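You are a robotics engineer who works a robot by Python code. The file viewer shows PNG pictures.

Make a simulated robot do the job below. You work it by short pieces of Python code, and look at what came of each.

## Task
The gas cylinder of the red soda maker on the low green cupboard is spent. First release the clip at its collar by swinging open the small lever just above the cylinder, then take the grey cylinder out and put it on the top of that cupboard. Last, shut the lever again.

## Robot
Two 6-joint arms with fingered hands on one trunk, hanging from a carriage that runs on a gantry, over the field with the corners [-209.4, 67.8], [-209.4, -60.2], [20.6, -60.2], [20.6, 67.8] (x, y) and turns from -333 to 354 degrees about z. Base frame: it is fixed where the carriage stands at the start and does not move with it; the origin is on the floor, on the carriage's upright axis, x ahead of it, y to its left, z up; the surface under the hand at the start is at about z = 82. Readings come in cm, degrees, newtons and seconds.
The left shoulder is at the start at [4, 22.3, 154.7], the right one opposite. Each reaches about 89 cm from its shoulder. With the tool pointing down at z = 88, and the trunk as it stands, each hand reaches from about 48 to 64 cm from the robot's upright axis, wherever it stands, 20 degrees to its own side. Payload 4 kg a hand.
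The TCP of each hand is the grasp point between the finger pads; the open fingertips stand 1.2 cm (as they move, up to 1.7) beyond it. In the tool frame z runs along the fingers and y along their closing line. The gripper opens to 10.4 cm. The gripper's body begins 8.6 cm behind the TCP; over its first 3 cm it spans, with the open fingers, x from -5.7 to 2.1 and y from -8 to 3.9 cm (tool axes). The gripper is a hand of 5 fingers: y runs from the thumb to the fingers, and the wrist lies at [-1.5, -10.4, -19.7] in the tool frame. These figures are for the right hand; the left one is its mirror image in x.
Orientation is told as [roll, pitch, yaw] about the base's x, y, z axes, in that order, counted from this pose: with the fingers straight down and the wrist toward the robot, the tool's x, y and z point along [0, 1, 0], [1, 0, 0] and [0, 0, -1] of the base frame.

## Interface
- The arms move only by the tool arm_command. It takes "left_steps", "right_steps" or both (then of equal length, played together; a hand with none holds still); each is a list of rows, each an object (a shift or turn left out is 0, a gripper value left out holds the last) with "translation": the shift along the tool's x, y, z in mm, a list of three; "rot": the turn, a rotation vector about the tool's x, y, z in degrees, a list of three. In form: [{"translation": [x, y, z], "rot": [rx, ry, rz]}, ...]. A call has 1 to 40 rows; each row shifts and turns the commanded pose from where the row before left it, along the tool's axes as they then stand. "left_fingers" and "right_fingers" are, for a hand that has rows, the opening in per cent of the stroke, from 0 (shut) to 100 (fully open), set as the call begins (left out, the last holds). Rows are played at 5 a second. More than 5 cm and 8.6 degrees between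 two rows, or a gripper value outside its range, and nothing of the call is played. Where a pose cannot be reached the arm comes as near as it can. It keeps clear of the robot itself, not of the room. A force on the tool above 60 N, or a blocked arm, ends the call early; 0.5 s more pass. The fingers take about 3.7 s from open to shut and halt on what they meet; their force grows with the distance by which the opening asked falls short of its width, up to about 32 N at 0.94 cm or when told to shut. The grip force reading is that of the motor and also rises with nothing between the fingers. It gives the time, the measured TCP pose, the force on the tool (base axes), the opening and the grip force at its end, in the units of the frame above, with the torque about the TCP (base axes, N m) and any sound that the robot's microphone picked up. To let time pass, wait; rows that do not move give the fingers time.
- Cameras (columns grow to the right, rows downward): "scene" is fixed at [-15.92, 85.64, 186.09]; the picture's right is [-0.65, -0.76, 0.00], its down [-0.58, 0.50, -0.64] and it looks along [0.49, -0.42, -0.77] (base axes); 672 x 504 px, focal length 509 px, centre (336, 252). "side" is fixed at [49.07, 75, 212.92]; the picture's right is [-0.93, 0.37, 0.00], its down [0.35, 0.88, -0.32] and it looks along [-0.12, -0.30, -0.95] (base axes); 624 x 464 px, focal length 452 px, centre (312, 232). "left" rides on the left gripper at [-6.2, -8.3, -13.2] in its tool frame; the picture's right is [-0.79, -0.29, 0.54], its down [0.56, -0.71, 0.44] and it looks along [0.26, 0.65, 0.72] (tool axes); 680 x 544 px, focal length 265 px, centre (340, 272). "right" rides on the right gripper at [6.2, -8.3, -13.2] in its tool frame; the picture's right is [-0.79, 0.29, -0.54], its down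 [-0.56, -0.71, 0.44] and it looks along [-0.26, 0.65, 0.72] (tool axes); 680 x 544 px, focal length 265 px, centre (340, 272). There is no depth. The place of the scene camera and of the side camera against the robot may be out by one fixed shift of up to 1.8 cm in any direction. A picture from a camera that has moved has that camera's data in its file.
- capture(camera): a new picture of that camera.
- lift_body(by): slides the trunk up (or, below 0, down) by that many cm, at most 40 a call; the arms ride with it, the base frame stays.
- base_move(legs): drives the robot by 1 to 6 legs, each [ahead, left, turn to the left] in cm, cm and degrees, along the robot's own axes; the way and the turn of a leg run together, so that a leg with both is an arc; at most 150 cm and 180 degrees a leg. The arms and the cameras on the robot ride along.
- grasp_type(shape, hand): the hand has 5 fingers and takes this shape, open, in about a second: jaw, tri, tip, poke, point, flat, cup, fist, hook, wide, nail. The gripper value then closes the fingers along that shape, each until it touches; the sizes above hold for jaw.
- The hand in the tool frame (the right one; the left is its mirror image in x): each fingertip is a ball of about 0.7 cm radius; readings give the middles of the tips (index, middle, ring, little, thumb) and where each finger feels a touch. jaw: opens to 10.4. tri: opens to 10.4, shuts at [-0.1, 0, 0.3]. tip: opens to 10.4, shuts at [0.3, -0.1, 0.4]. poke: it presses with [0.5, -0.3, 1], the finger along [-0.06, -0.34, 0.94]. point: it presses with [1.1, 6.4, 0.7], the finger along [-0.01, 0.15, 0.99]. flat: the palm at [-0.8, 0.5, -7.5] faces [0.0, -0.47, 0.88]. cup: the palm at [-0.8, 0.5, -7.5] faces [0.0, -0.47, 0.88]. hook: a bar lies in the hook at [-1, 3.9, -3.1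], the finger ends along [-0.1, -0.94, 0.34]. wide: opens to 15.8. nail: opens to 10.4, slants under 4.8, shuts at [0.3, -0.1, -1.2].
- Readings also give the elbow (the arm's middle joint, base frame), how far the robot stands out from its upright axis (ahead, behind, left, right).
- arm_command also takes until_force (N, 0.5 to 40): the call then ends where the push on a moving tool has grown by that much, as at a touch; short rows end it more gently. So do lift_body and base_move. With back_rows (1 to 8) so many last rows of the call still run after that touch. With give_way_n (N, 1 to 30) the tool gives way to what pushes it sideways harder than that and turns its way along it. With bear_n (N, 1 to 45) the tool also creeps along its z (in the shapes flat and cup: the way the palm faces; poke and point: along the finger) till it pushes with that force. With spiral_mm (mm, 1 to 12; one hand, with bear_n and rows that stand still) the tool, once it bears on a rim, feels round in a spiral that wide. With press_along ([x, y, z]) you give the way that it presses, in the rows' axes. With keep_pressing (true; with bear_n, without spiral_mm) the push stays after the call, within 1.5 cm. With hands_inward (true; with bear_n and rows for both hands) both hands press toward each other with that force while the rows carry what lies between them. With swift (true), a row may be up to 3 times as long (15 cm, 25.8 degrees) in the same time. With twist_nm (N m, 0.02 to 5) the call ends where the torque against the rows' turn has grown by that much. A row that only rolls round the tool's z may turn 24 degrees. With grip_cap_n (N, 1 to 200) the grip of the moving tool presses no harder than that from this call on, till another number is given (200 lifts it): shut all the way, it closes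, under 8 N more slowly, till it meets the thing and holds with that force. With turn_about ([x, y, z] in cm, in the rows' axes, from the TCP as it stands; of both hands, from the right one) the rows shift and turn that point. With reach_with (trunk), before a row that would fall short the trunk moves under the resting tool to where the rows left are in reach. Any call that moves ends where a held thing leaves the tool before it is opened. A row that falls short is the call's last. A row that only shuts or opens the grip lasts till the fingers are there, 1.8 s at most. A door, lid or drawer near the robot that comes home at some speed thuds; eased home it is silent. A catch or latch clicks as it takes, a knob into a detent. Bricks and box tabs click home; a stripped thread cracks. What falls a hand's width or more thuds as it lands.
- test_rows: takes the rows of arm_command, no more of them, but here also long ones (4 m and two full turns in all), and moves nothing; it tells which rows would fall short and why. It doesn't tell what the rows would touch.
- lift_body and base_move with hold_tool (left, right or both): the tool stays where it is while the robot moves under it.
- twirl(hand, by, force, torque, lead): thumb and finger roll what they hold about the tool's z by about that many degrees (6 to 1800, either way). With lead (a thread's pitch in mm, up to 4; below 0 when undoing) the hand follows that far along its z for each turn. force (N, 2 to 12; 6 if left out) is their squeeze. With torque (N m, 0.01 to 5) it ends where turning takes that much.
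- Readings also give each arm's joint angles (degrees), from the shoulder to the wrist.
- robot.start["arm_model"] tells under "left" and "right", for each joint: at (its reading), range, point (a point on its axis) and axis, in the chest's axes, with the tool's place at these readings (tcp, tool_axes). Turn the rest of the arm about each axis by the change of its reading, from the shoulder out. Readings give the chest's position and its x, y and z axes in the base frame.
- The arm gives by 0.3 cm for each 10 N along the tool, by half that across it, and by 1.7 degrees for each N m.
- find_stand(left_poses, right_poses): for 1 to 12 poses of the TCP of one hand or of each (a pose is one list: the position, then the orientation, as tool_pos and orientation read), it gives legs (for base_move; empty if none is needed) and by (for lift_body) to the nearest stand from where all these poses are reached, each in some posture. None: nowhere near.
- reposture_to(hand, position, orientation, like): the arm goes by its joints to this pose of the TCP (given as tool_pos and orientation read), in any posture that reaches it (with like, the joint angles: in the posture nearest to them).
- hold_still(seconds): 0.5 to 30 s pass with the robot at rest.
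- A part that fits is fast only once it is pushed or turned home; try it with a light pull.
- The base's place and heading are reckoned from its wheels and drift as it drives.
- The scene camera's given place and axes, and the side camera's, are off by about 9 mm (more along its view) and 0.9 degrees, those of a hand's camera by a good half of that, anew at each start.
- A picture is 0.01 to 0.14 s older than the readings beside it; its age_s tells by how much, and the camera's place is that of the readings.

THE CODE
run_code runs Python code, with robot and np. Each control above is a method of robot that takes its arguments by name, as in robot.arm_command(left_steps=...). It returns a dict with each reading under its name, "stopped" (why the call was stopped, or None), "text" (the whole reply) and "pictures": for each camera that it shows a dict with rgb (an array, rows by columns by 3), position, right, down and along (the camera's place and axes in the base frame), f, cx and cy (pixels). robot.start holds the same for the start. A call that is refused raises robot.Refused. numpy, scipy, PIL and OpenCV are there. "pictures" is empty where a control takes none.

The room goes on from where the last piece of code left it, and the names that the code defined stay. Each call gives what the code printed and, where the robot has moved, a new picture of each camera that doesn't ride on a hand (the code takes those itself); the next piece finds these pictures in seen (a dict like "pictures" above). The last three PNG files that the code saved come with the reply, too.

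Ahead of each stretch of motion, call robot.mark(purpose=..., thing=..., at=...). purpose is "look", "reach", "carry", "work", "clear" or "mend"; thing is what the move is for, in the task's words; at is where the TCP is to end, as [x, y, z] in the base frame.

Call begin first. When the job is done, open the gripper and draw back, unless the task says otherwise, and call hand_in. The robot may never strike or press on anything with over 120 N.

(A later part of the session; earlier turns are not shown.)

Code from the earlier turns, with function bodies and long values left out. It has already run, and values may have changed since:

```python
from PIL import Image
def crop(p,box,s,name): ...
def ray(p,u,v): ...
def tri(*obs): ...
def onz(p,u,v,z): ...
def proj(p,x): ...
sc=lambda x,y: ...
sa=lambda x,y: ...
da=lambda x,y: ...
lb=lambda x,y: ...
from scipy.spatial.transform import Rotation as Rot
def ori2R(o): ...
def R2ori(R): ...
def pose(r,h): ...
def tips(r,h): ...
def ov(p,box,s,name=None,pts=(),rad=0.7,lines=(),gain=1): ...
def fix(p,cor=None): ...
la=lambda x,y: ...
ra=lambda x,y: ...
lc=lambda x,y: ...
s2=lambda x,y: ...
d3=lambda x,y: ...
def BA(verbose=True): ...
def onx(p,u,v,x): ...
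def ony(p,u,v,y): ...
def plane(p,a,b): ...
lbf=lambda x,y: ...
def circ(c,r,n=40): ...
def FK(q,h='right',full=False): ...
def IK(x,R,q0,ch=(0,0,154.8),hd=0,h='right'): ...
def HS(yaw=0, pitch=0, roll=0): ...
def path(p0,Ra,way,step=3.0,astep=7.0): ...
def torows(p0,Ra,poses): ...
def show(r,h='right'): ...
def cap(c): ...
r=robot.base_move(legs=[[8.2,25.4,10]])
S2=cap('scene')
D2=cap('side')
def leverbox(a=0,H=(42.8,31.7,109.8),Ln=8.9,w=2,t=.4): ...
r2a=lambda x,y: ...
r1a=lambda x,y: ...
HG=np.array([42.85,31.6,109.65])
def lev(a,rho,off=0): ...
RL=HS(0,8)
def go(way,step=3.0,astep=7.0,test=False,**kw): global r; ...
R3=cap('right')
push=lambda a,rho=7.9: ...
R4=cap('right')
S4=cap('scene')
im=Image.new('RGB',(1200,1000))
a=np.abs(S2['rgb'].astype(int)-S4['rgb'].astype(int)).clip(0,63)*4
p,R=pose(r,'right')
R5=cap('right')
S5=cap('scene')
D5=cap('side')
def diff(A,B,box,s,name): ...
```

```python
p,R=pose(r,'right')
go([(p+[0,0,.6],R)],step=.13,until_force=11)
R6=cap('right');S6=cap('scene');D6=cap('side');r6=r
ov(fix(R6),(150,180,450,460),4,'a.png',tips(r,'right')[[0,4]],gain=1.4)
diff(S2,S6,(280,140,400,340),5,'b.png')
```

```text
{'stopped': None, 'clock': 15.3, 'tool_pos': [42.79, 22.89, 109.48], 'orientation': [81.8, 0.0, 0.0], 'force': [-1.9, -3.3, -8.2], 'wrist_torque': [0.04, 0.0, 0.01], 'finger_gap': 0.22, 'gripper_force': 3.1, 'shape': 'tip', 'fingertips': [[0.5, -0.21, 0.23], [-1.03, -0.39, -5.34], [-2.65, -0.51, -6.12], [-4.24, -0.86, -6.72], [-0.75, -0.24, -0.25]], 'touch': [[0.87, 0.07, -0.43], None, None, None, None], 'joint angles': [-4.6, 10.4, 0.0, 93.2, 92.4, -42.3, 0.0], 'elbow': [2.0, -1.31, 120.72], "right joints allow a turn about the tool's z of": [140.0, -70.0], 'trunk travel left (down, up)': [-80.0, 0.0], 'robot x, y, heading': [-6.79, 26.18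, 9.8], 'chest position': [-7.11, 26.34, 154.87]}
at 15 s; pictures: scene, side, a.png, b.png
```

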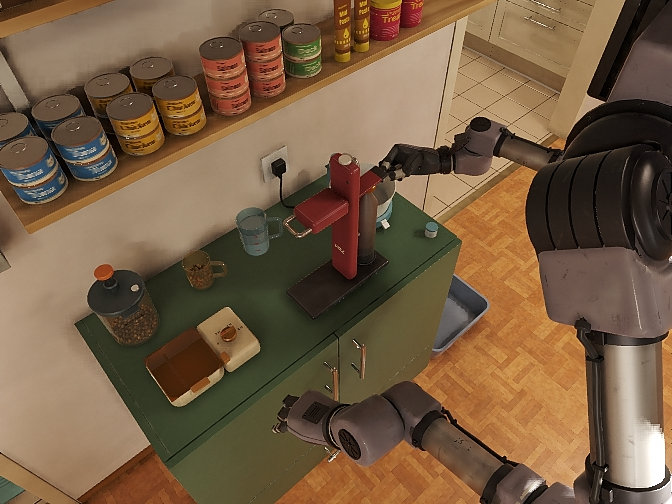

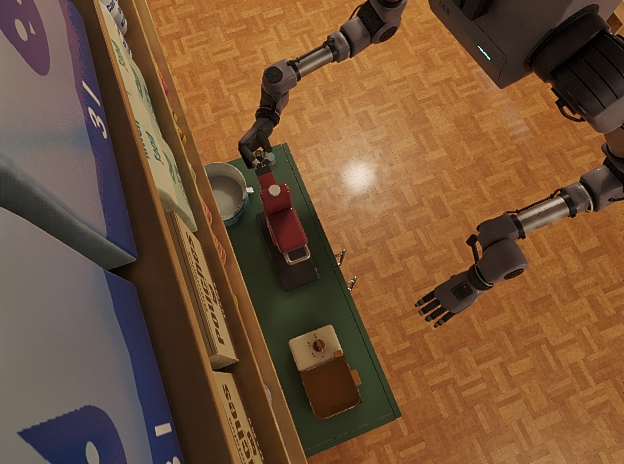

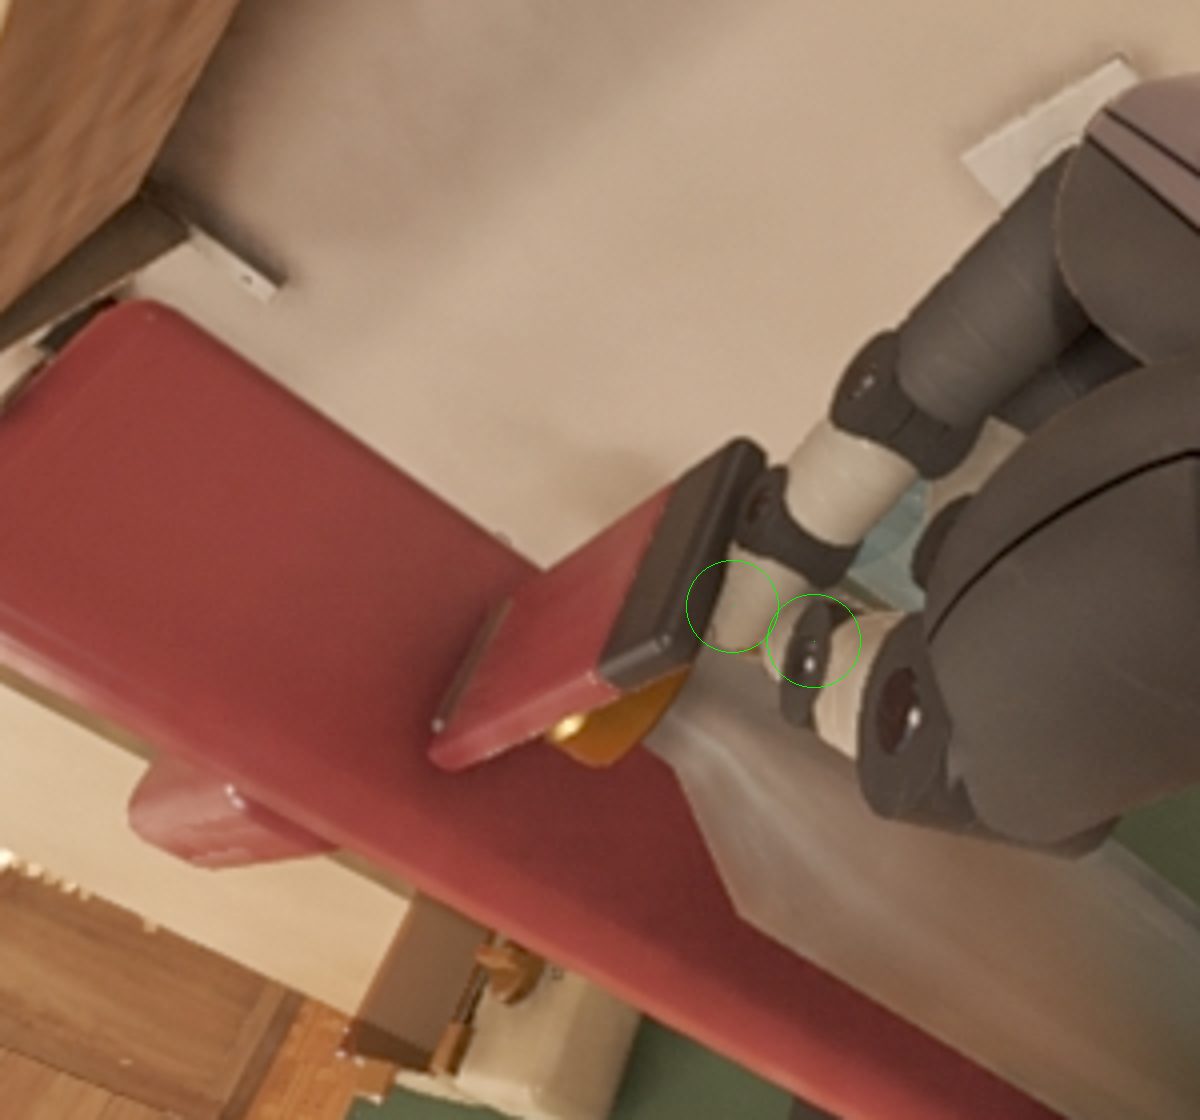

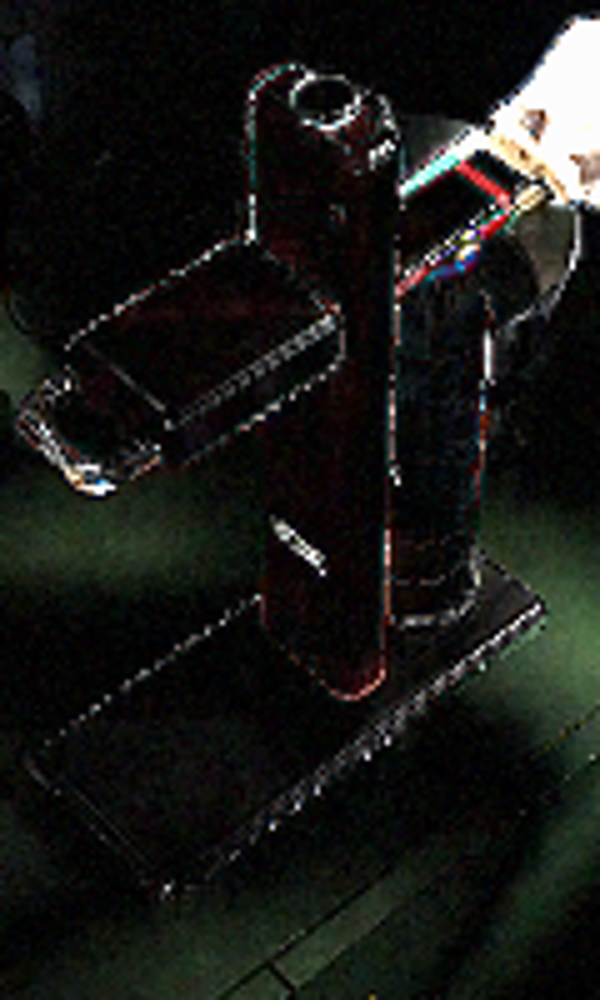

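```python
import cv2
def shift(A,B,box):
    x0,y0,x1,y1=box
    f=lambda P_:cv2.GaussianBlur((P_['rgb'][...,0].astype('float32')-P_['rgb'][...,1])/(P_['rgb'].astype('float32').sum(2)+30),(0,0),.8)
    a,b=f(A),f(B)
    def res(v):
        w=cv2.warpAffine(b,np.float32([[1,0,v[0]+x0],[0,1,v[1]+y0]]),(x1-x0,y1-y0),flags=cv2.INTER_CUBIC|cv2.WARP_INVERSE_MAP)
        return np.abs(w-a[y0:y1,x0:x1]).mean()
    g=np.arange(-4,4.01,.125);best=min((res((u,v)),u,v) for u in g for v in g);return best[1:]
def lean(Sx,Dx):
    print('scene head',shift(S2,Sx,(290,183,352,238)),'top',shift(S2,Sx,(327,150,358,180)),'foot',shift(S2,Sx,(328,255,360,284)),'base front',shift(S2,Sx,(283,280,325,322)),'base back',shift(S2,Sx,(370,250,393,278)))
    print('side head',shift(D2,Dx,(266,212,312,256)),'top',shift(D2,Dx,(258,184,295,205)),'base front',shift(D2,Dx,(275,268,322,295)))
for a,b in[(S5,D5),(S6,D6)]: lean(a,b)
for n,c in[('scene',fix(S2)),('side',fix(D2))]:
    x=np.array([42.8,40,109]);print(n,[(proj(c,x+e)-proj(c,x)).round(1) for e in np.eye(3)])
q=fix(R6);print([onx(q,150+u/4,180+v/4,41.15) for u,v in[(664,643),(596,672),(438,724)]])
L6=cap('left');ov(fix(L6),(0,0,680,544),2,'a.png',gain=1.4)
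```

```text
scene head (np.float64(0.0), np.float64(0.0)) top (np.float64(0.0), np.float64(0.0)) foot (np.float64(0.0), np.float64(0.125)) base front (np.float64(0.125), np.float64(0.0)) base back (np.float64(-0.875), np.float64(0.0))
side head (np.float64(0.0), np.float64(0.0)) top (np.float64(0.0), np.float64(0.0)) base front (np.float64(0.0), np.float64(-0.125))
scene head (np.float64(-0.125), np.float64(-0.125)) top (np.float64(-0.375), np.float64(-0.5)) foot (np.float64(-0.25), np.float64(-0.375)) base front (np.float64(0.125), np.float64(0.0)) base back (np.float64(-1.375), np.float64(-0.625))
side head (np.float64(-0.375), np.float64(-0.125)) top (np.float64(-0.875), np.float64(0.125)) base front (np.float64(0.125), np.float64(-0.25))
scene [array([-3.1, -2.6]), array([-3.7,  2.3]), array([-0.1, -3.3])]
side [array([-3.9,  1.4]), array([1.4, 3.6]), array([-0.3, -1.3])]
[array([ 41.15,  22.65, 111.1 ]), array([ 41.15,  24.59, 110.91]), array([ 41.15,  30.21, 110.7 ])]
at 15 s; pictures: a.png
```

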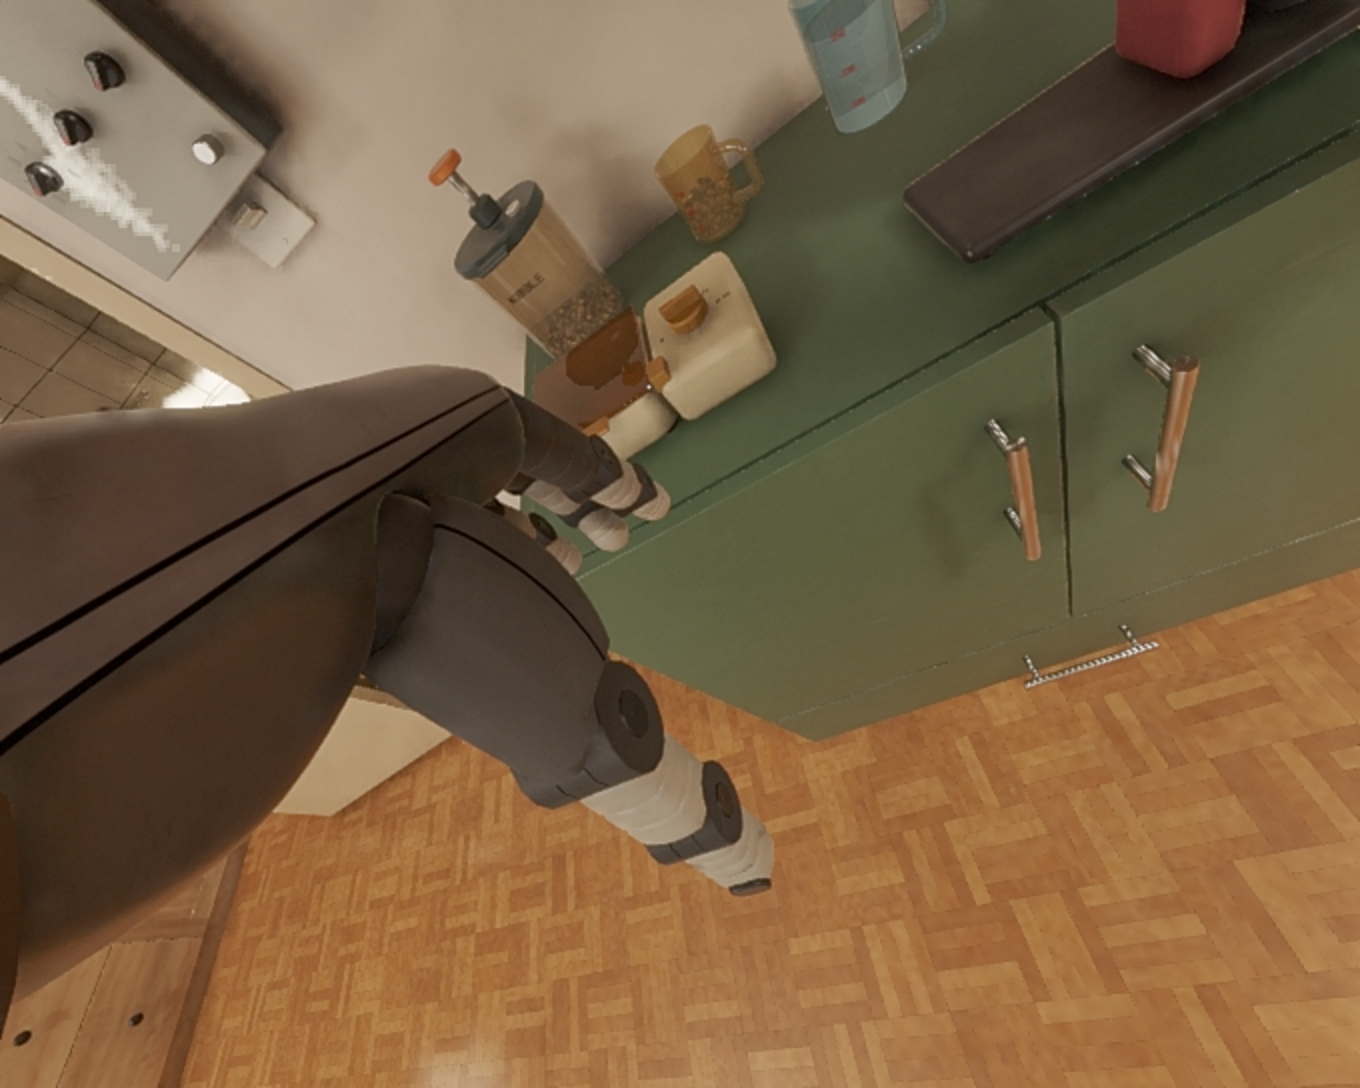

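```python
p,R=pose(r,'right')
go([(p+[-.1,.08,.6],R),(p+[-.12,.3,1.4],R)],step=.25,until_force=7)
R7=cap('right');S7=cap('scene');D7=cap('side');r7=r
ov(fix(R7),(150,180,450,460),4,'a.png',tips(r,'right')[[0,4]],gain=1.4)
diff(S2,S7,(280,140,400,340),5,'b.png');lean(S7,D7)
```

```text
{'stopped': None, 'clock': 17.2, 'tool_pos': [42.8, 23.32, 110.96], 'orientation': [81.8, 0.0, 0.0], 'force': [0.8, -0.7, 0.9], 'wrist_torque': [-0.03, -0.02, 0.03], 'finger_gap': 0.13, 'gripper_force': 0.1, 'shape': 'tip', 'fingertips': [[0.53, 0.44, 0.46], [-0.97, -0.35, -4.69], [-2.64, -0.76, -5.65], [-4.27, -0.98, -6.24], [-0.27, -1.08, 0.25]], 'touch': [[1.2, 0.42, 0.59], None, None, None, None], 'joint angles': [-5.6, 9.8, 0.0, 97.0, 88.7, -42.1, 4.1], 'elbow': [1.11, -0.84, 120.55], "right joints allow a turn about the tool's z of": [140.0, -80.0], 'trunk travel left (down, up)': [-80.0, 0.0], 'robot x, y, heading': [-6.79, 26.19, 9.9], 'chest position': [-7.07, 26.37, 154.86]}
scene head (np.float64(-0.125), np.float64(-0.125)) top (np.float64(-0.5), np.float64(-0.5)) foot (np.float64(-0.25), np.float64(-0.375)) base front (np.float64(0.25), np.float64(-0.125)) base back (np.float64(-1.625), np.float64(-0.875))
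side head (np.float64(-0.25), np.float64(0.0)) top (np.float64(-0.75), np.float64(0.125)) base front (np.float64(0.0), np.float64(-0.25))
at 17 s; pictures: scene, side, a.png, b.png
```

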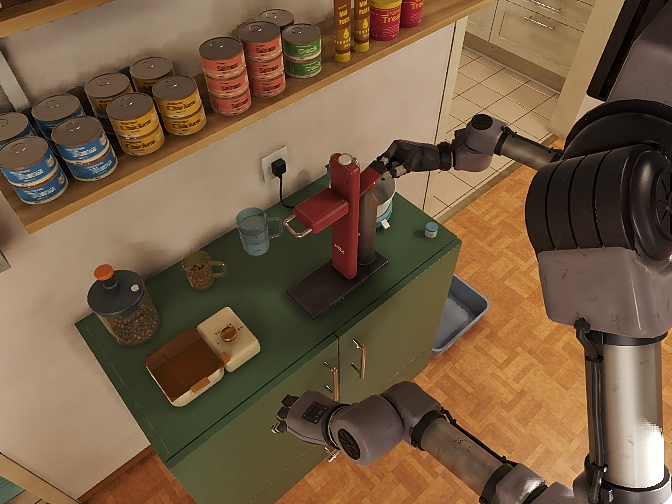

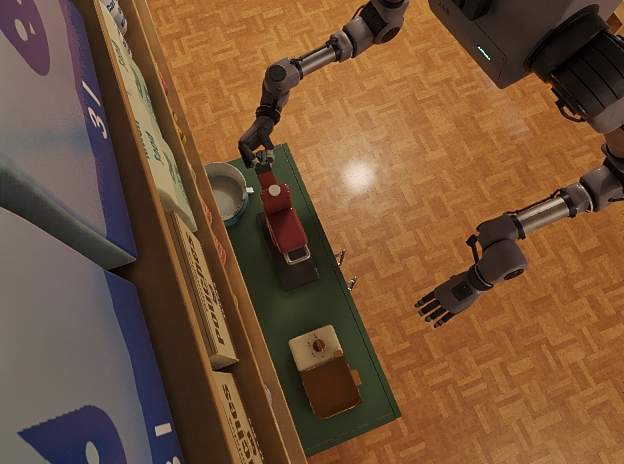

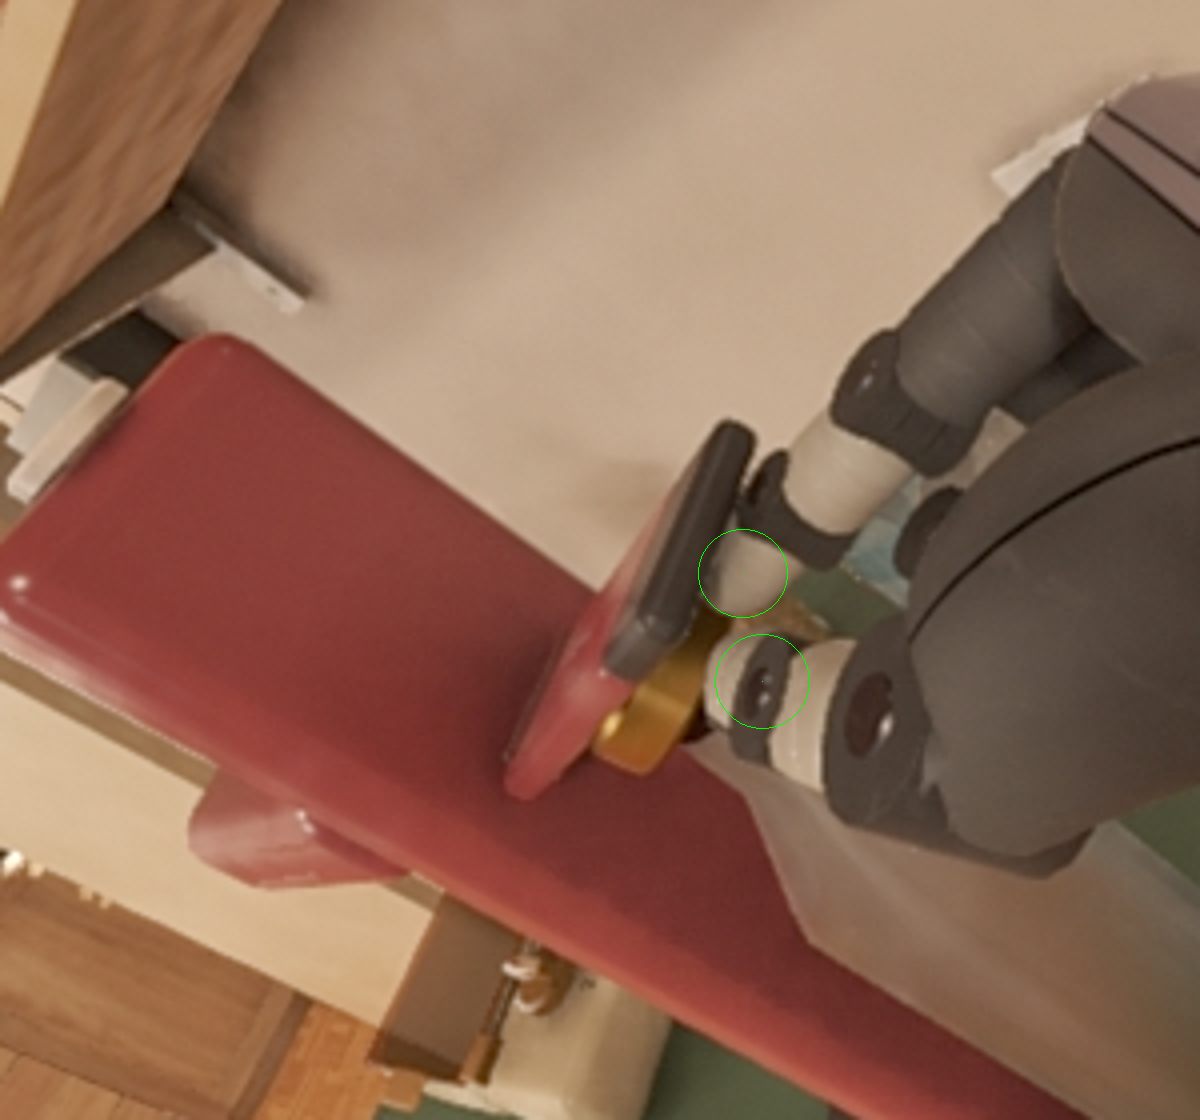

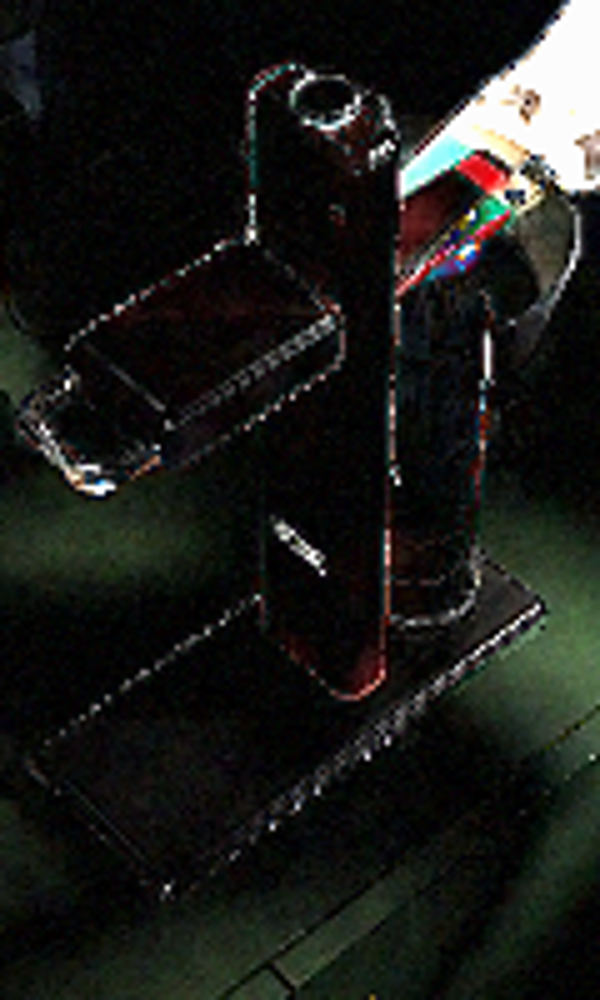

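```python
HG=np.array([43.05,31.6,109.65])
go([push(a) for a in list(np.arange(22,68,3.5))+list(np.arange(70,81,2.5))],until_force=3)
R8=cap('right');S8=cap('scene');D8=cap('side');r8=r
ov(fix(R8),(150,180,450,480),4,'a.png',tips(r,'right')[[0,4]],lines=leverbox(80,HG,9,1.9,.3),gain=1.4)
ov(fix(S8),(310,110,450,230),8,'b.png',gain=1.3)
ov(fix(D8),(220,130,330,240),8,'c.png',gain=1.3);lean(S8,D8)
```

```text
{'stopped': None, 'clock': 21.5, 'tool_pos': [42.94, 28.73, 116.63], 'orientation': [81.8, 0.0, 0.0], 'force': [-0.4, 0.0, 0.0], 'wrist_torque': [-0.02, 0.03, -0.01], 'finger_gap': 0.02, 'gripper_force': 3.2, 'shape': 'tip', 'fingertips': [[0.55, 0.17, 0.43], [-0.93, -0.42, -5.39], [-2.74, -0.62, -6.06], [-4.24, -0.96, -6.61], [-0.25, -0.72, 0.18]], 'joint angles': [-5.2, -1.1, 0.0, 107.2, 67.9, -46.6, 18.3], 'elbow': [0.63, 5.95, 120.1], "right joints allow a turn about the tool's z of": [120.0, -140.0], 'trunk travel left (down, up)': [-80.0, 0.0], 'robot x, y, heading': [-6.79, 26.19, 9.9], 'chest position': [-7.07, 26.36, 154.86]}
scene head (np.float64(0.0), np.float64(-0.25)) top (np.float64(-0.5), np.float64(-0.5)) foot (np.float64(-0.375), np.float64(-0.625)) base front (np.float64(0.125), np.float64(-0.125)) base back (np.float64(-1.75), np.float64(-0.75))
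side head (np.float64(-0.375), np.float64(0.0)) top (np.float64(-0.75), np.float64(0.125)) base front (np.float64(0.125), np.float64(0.125))
at 21 s; pictures: scene, side, a.png, b.png, c.png
```

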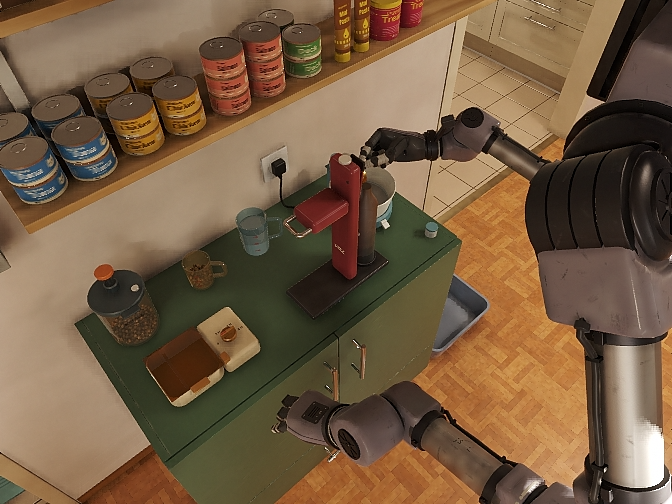

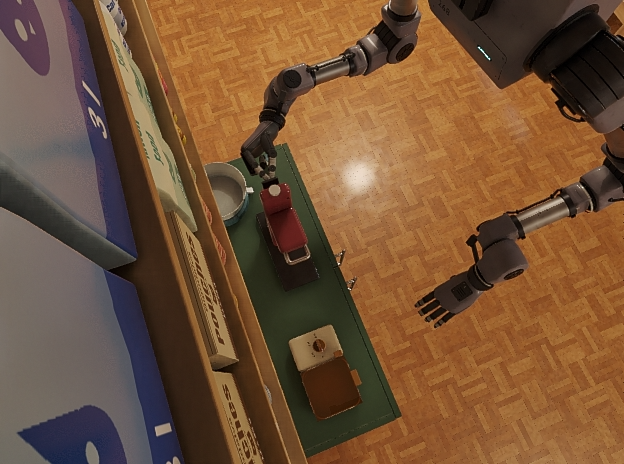

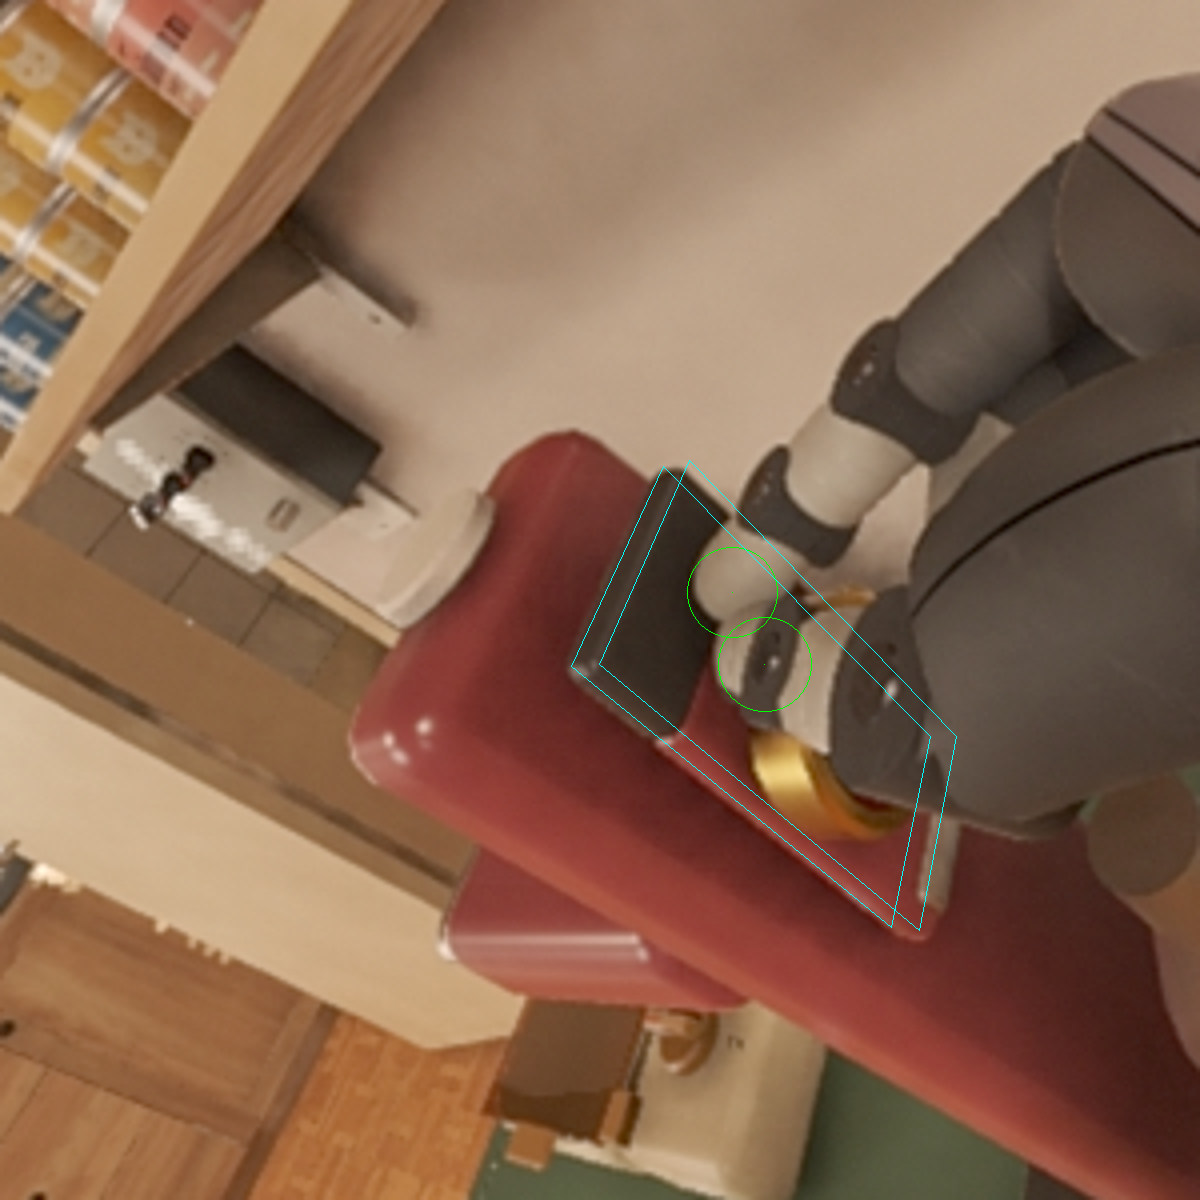

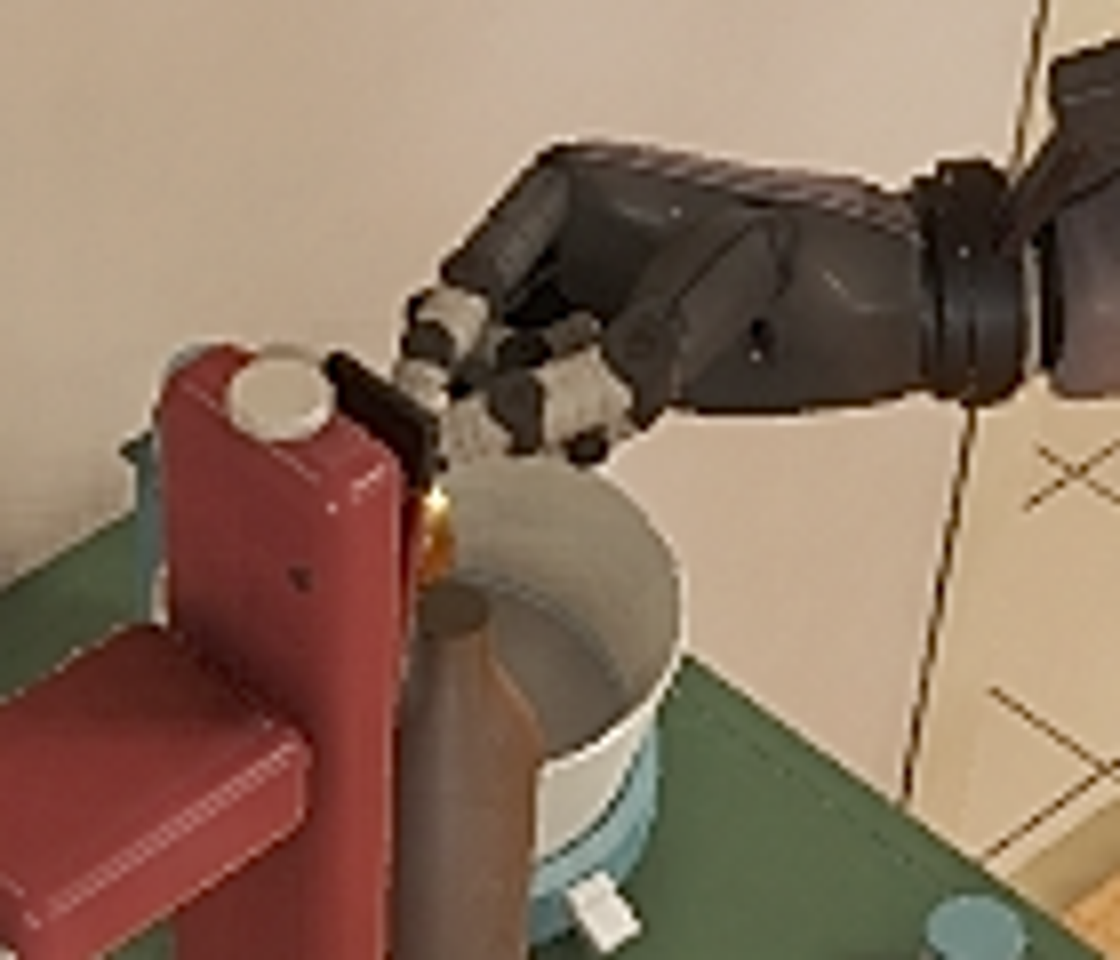

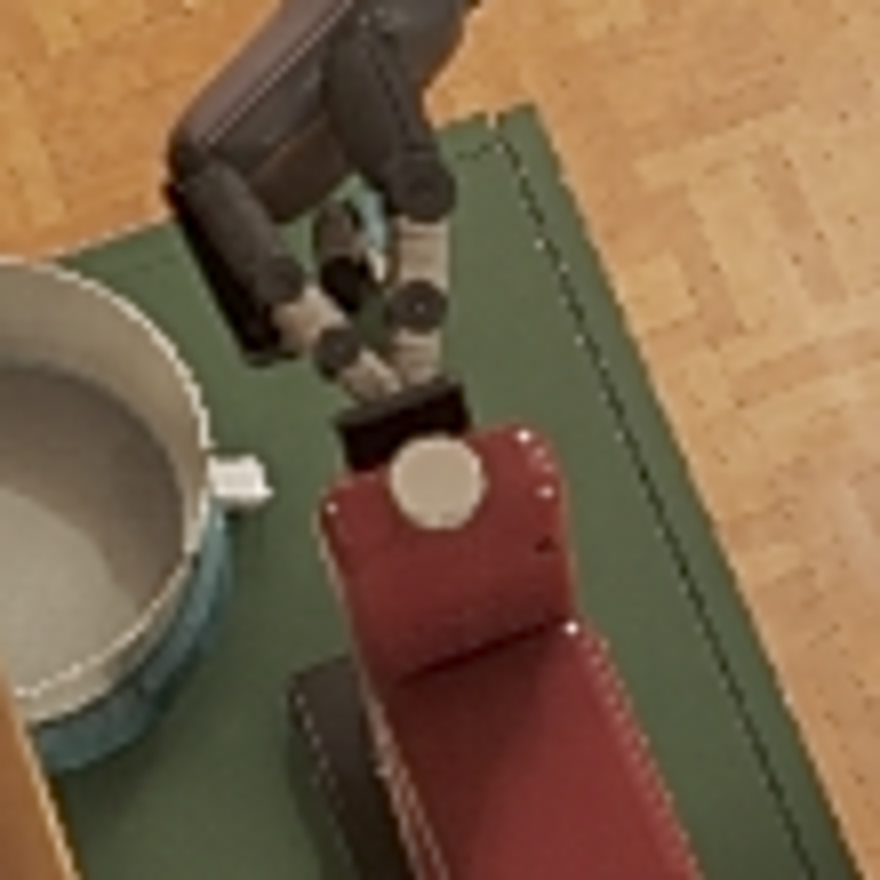

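```python
from scipy.interpolate import CubicSpline
def smooth(pts,Rb,n):
    p,R=pose(r,'right');pts=np.array([p]+[np.array(x,float) for x in pts])
    s=np.r_[0,np.cumsum(np.linalg.norm(np.diff(pts,axis=0),axis=1))];s/=s[-1];cs=CubicSpline(s,pts,bc_type='natural')
    rv=Rot.from_matrix(R.T@Rb).as_rotvec();out=[]
    for k in range(1,n+1):
        t=k/n;t=.5*t+.5*(3*t*t-2*t**3);out.append((cs(t),R@Rot.from_rotvec(rv*t).as_matrix()))
    return out
RG=HS(0,0)
way=smooth([[43,23,114],[43,20,107],[43,20.3,101]],RG,12)
go(way+[([43.1,27.8,100.5],RG),([43.1,27.8,103],RG),([39,16.5,103],RG),([39,16.5,98.5],RG)],test=True)
robot.mark(purpose='reach',thing='grey gas cylinder',at=[43.1,27.8,100.5])
go(way,right_fingers=100)
r=robot.grasp_type(shape='jaw',hand='right');show(r)
R9=cap('right');S9=cap('scene');D9=cap('side');r9=r
ov(fix(R9),(0,100,680,544),2,'a.png',tips(r,'right'),lines=[circ([43.1,27.4,z],2.8) for z in(85,95,104)]+[circ([43.1,27.4,109.2],1)],gain=1.4)
ov(fix(S9),(310,130,450,290),7,'b.png',gain=1.3)
ov(fix(D9),(220,130,330,240),8,'c.png',gain=1.3)
```

```text
every row is in reach
right fingertips at the last pose, as now bent (base frame): [[39.2, 17.0, 99.1], [38.6, 11.3, 97.4], [38.4, 10.5, 95.7], [38.1, 10.0, 94.2], [38.3, 16.8, 98.3]]
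{'stopped': None, 'clock': 24.3, 'tool_pos': [42.83, 20.46, 101.01], 'orientation': [90.4, 0.1, 0.0], 'force': [0.8, -0.1, 0.4], 'wrist_torque': [0.02, 0.0, -0.02], 'finger_gap': 9.91, 'gripper_force': 0.0, 'shape': 'tip', 'fingertips': [[1.09, 5.8, 0.27], [-1.03, -0.35, -4.68], [-2.56, -0.76, -5.51], [-4.22, -1.04, -6.22], [-0.16, -6.0, 0.17]], 'joint angles': [8.1, 12.9, 0.0, 52.1, 125.3, -57.6, -34.6], 'elbow': [9.62, -0.95, 122.16], "right joints allow a turn about the tool's z of": [130.0, -10.0], 'trunk travel left (down, up)': [-80.0, 0.0], 'robot x, y, heading': [-6.8, 26.19, 9.8], 'chest position': [-7.08, 26.37, 154.86]}
{'stopped': None, 'clock': 25.2, 'tool_pos': [42.87, 20.44, 101.03], 'orientation': [90.3, 0.1, 0.0], 'force': [0.4, -0.4, -0.8], 'wrist_torque': [-0.01, -0.02, 0.03], 'finger_gap': 9.51, 'gripper_force': 0.0, 'shape': 'jaw', 'fingertips': [[1.09, 5.8, 0.27], [-1.0, 5.17, 0.41], [-3.06, 5.05, 0.17], [-5.27, 4.34, -1.37], [-0.16, -6.0, 0.17]], 'joint angles': [8.1, 13.0, 0.0, 52.2, 125.2, -57.5, -34.5], 'elbow': [9.62, -0.95, 122.16], 'trunk travel left (down, up)': [-80.0, 0.0], 'robot x, y, heading': [-6.79, 26.19, 9.9], 'chest position': [-7.07, 26.37, 154.86]}
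at 25 s; pictures: scene, side, a.png, b.png, c.png
```

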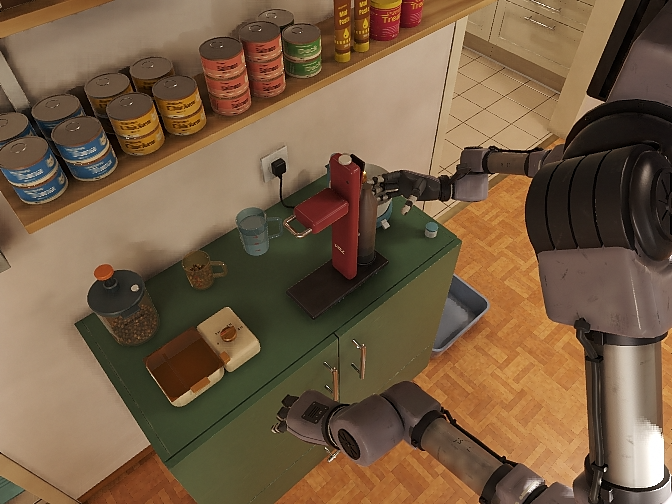

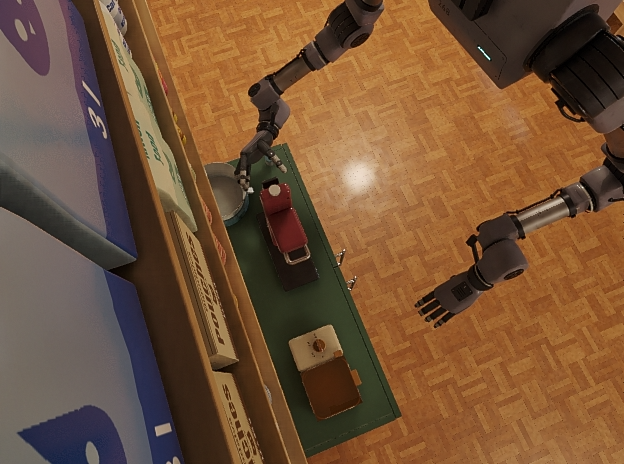

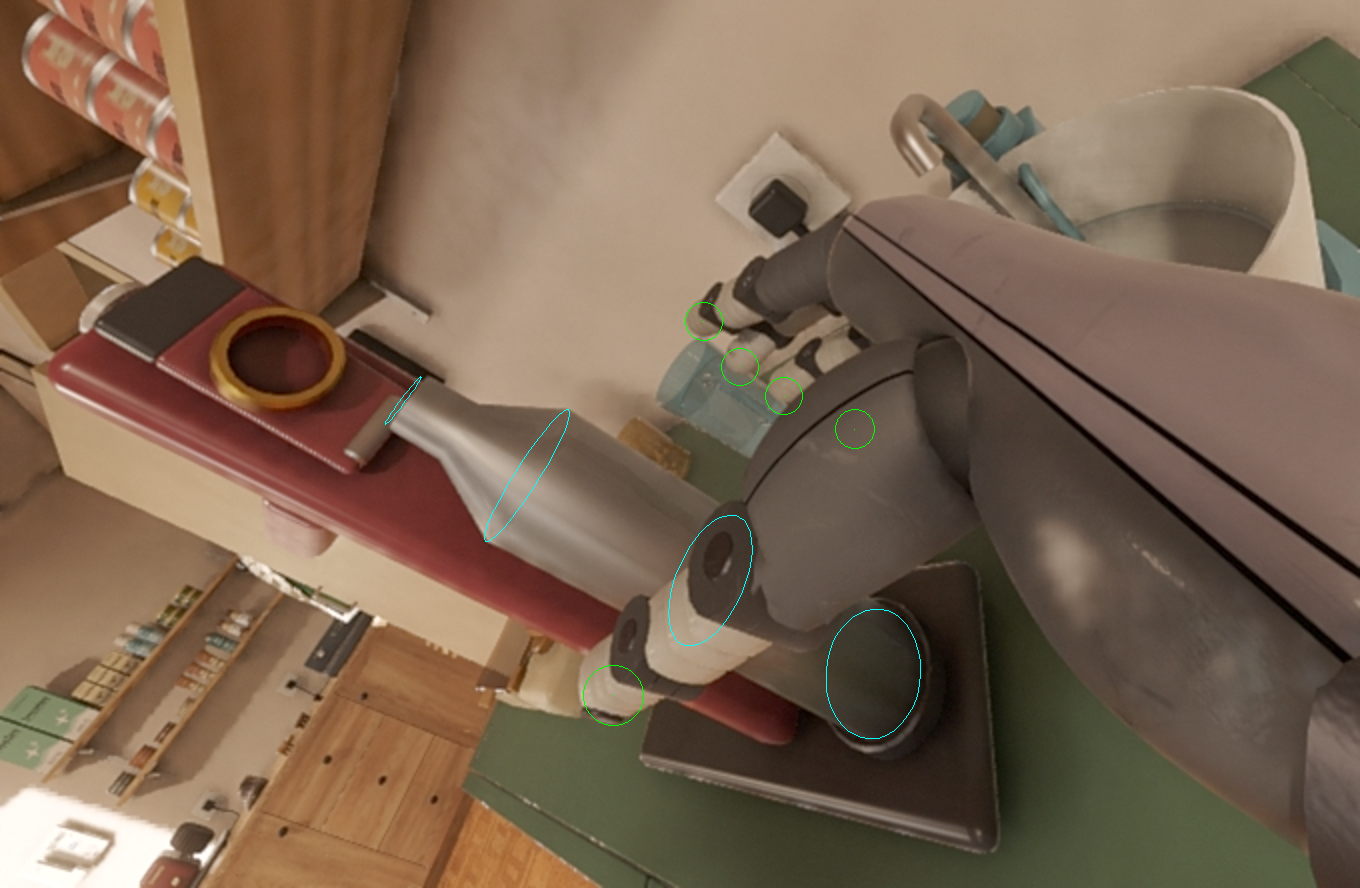

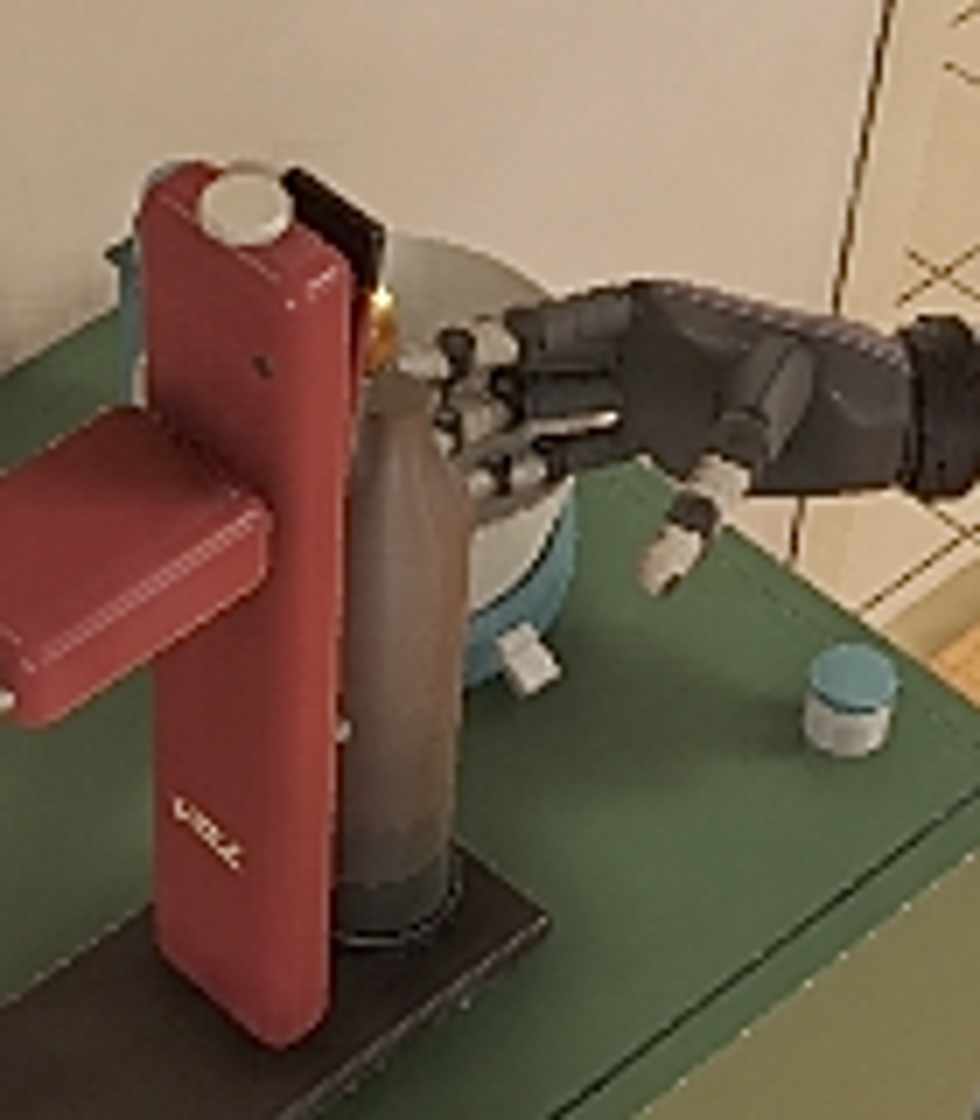

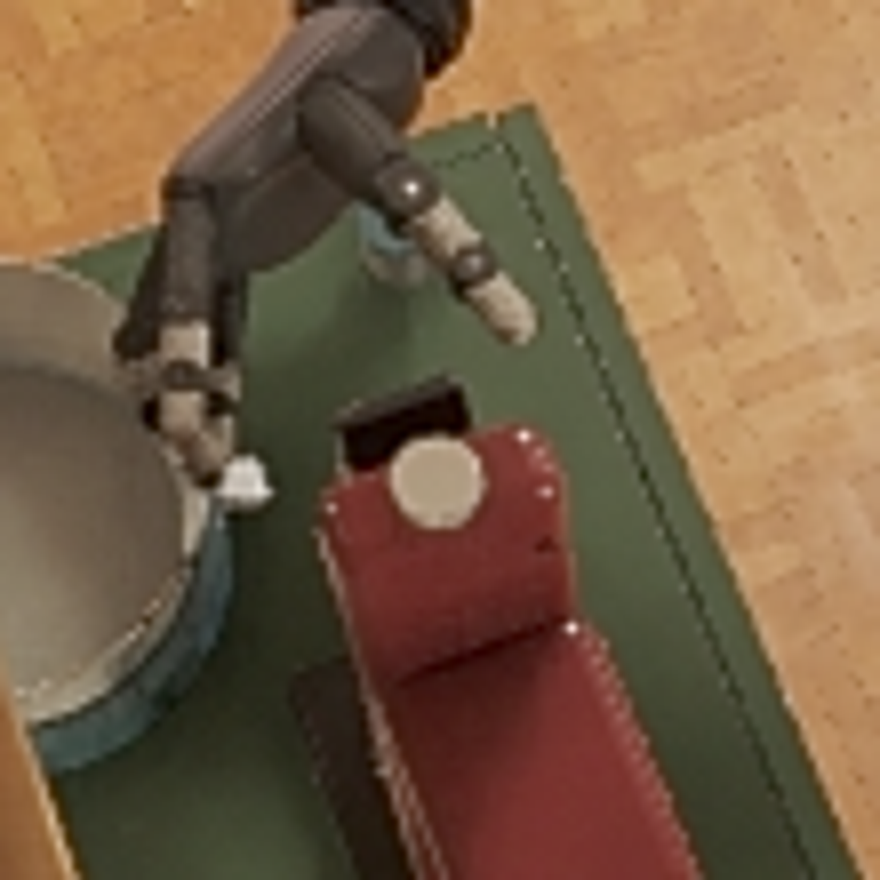

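```python
go(smooth([[43.2,27.9,100.5]],RG,6),right_fingers=80)
still=lambda n:[{'translation':[0,0,0],'rot':[0,0,0]}]*n
if r['stopped'] is None and np.linalg.norm(r['right_force'])<2.5:
    r=robot.arm_command(right_steps=still(3),right_fingers=0,grip_cap_n=25);show(r)
R10=cap('right');S10=cap('scene');D10=cap('side');r10=r
ov(fix(R10),(0,100,680,544),2,'a.png',tips(r,'right'),lines=[circ([43.1,27.4,z],2.8) for z in(85,95,104)]+[circ([43.1,27.4,109.2],1)],gain=1.4)
ov(fix(S10),(310,130,450,290),7,'b.png',gain=1.3)
```

```text
{'stopped': None, 'clock': 27.1, 'tool_pos': [43.25, 27.93, 100.45], 'orientation': [90.3, 0.1, 0.0], 'force': [-0.8, -0.3, 0.1], 'wrist_torque': [-0.01, -0.02, -0.03], 'finger_gap': 8.23, 'gripper_force': 0.0, 'shape': 'jaw', 'fingertips': [[0.98, 4.89, 0.34], [-1.05, 4.9, 0.41], [-3.11, 4.91, 0.07], [-5.28, 4.83, -1.43], [-0.06, -4.87, 0.27]], 'joint angles': [11.2, 5.4, 0.0, 49.0, 120.8, -53.9, -37.6], 'elbow': [10.69, 3.5, 121.81], "right joints allow a turn about the tool's z of": [130.0, -10.0], 'trunk travel left (down, up)': [-80.0, 0.0], 'robot x, y, heading': [-6.79, 26.19, 9.8], 'chest position': [-7.07, 26.37, 154.86]}
{'stopped': None, 'clock': 29.6, 'tool_pos': [43.27, 27.93, 100.48], 'orientation': [90.2, 0.0, 0.1], 'force': [1.1, 0.2, 0.6], 'mean force': [0.33, 0.05, 0.25], 'wrist_torque': [-0.12, -0.14, 0.08], 'finger_gap': 4.08, 'gripper_force': 24.9, 'shape': 'jaw', 'fingertips': [[0.76, 2.44, 0.42], [-1.0, 2.59, 0.36], [-2.83, 2.71, 0.01], [-4.84, 2.77, -1.3], [0.05, -3.58, 0.27]], 'touch': [[0.75, 2.15, 0.21], [-1.02, 2.23, 0.2], [-2.84, 2.21, -0.04], [-4.82, 2.23, -1.06], [0.0, -3.18, 0.09]], 'joint angles': [11.2, 5.5, 0.0, 49.0, 120.8, -54.0, -37.8], 'elbow': [10.69, 3.5, 121.81], "right joints allow a turn about the tool's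 z of": [130.0, -10.0], 'trunk travel left (down, up)': [-80.0, 0.0], 'robot x, y, heading': [-6.79, 26.19, 9.9], 'chest position': [-7.06, 26.37, 154.86], 'heard': 'pop'}
at 30 s; pictures: scene, side, a.png, b.png
```

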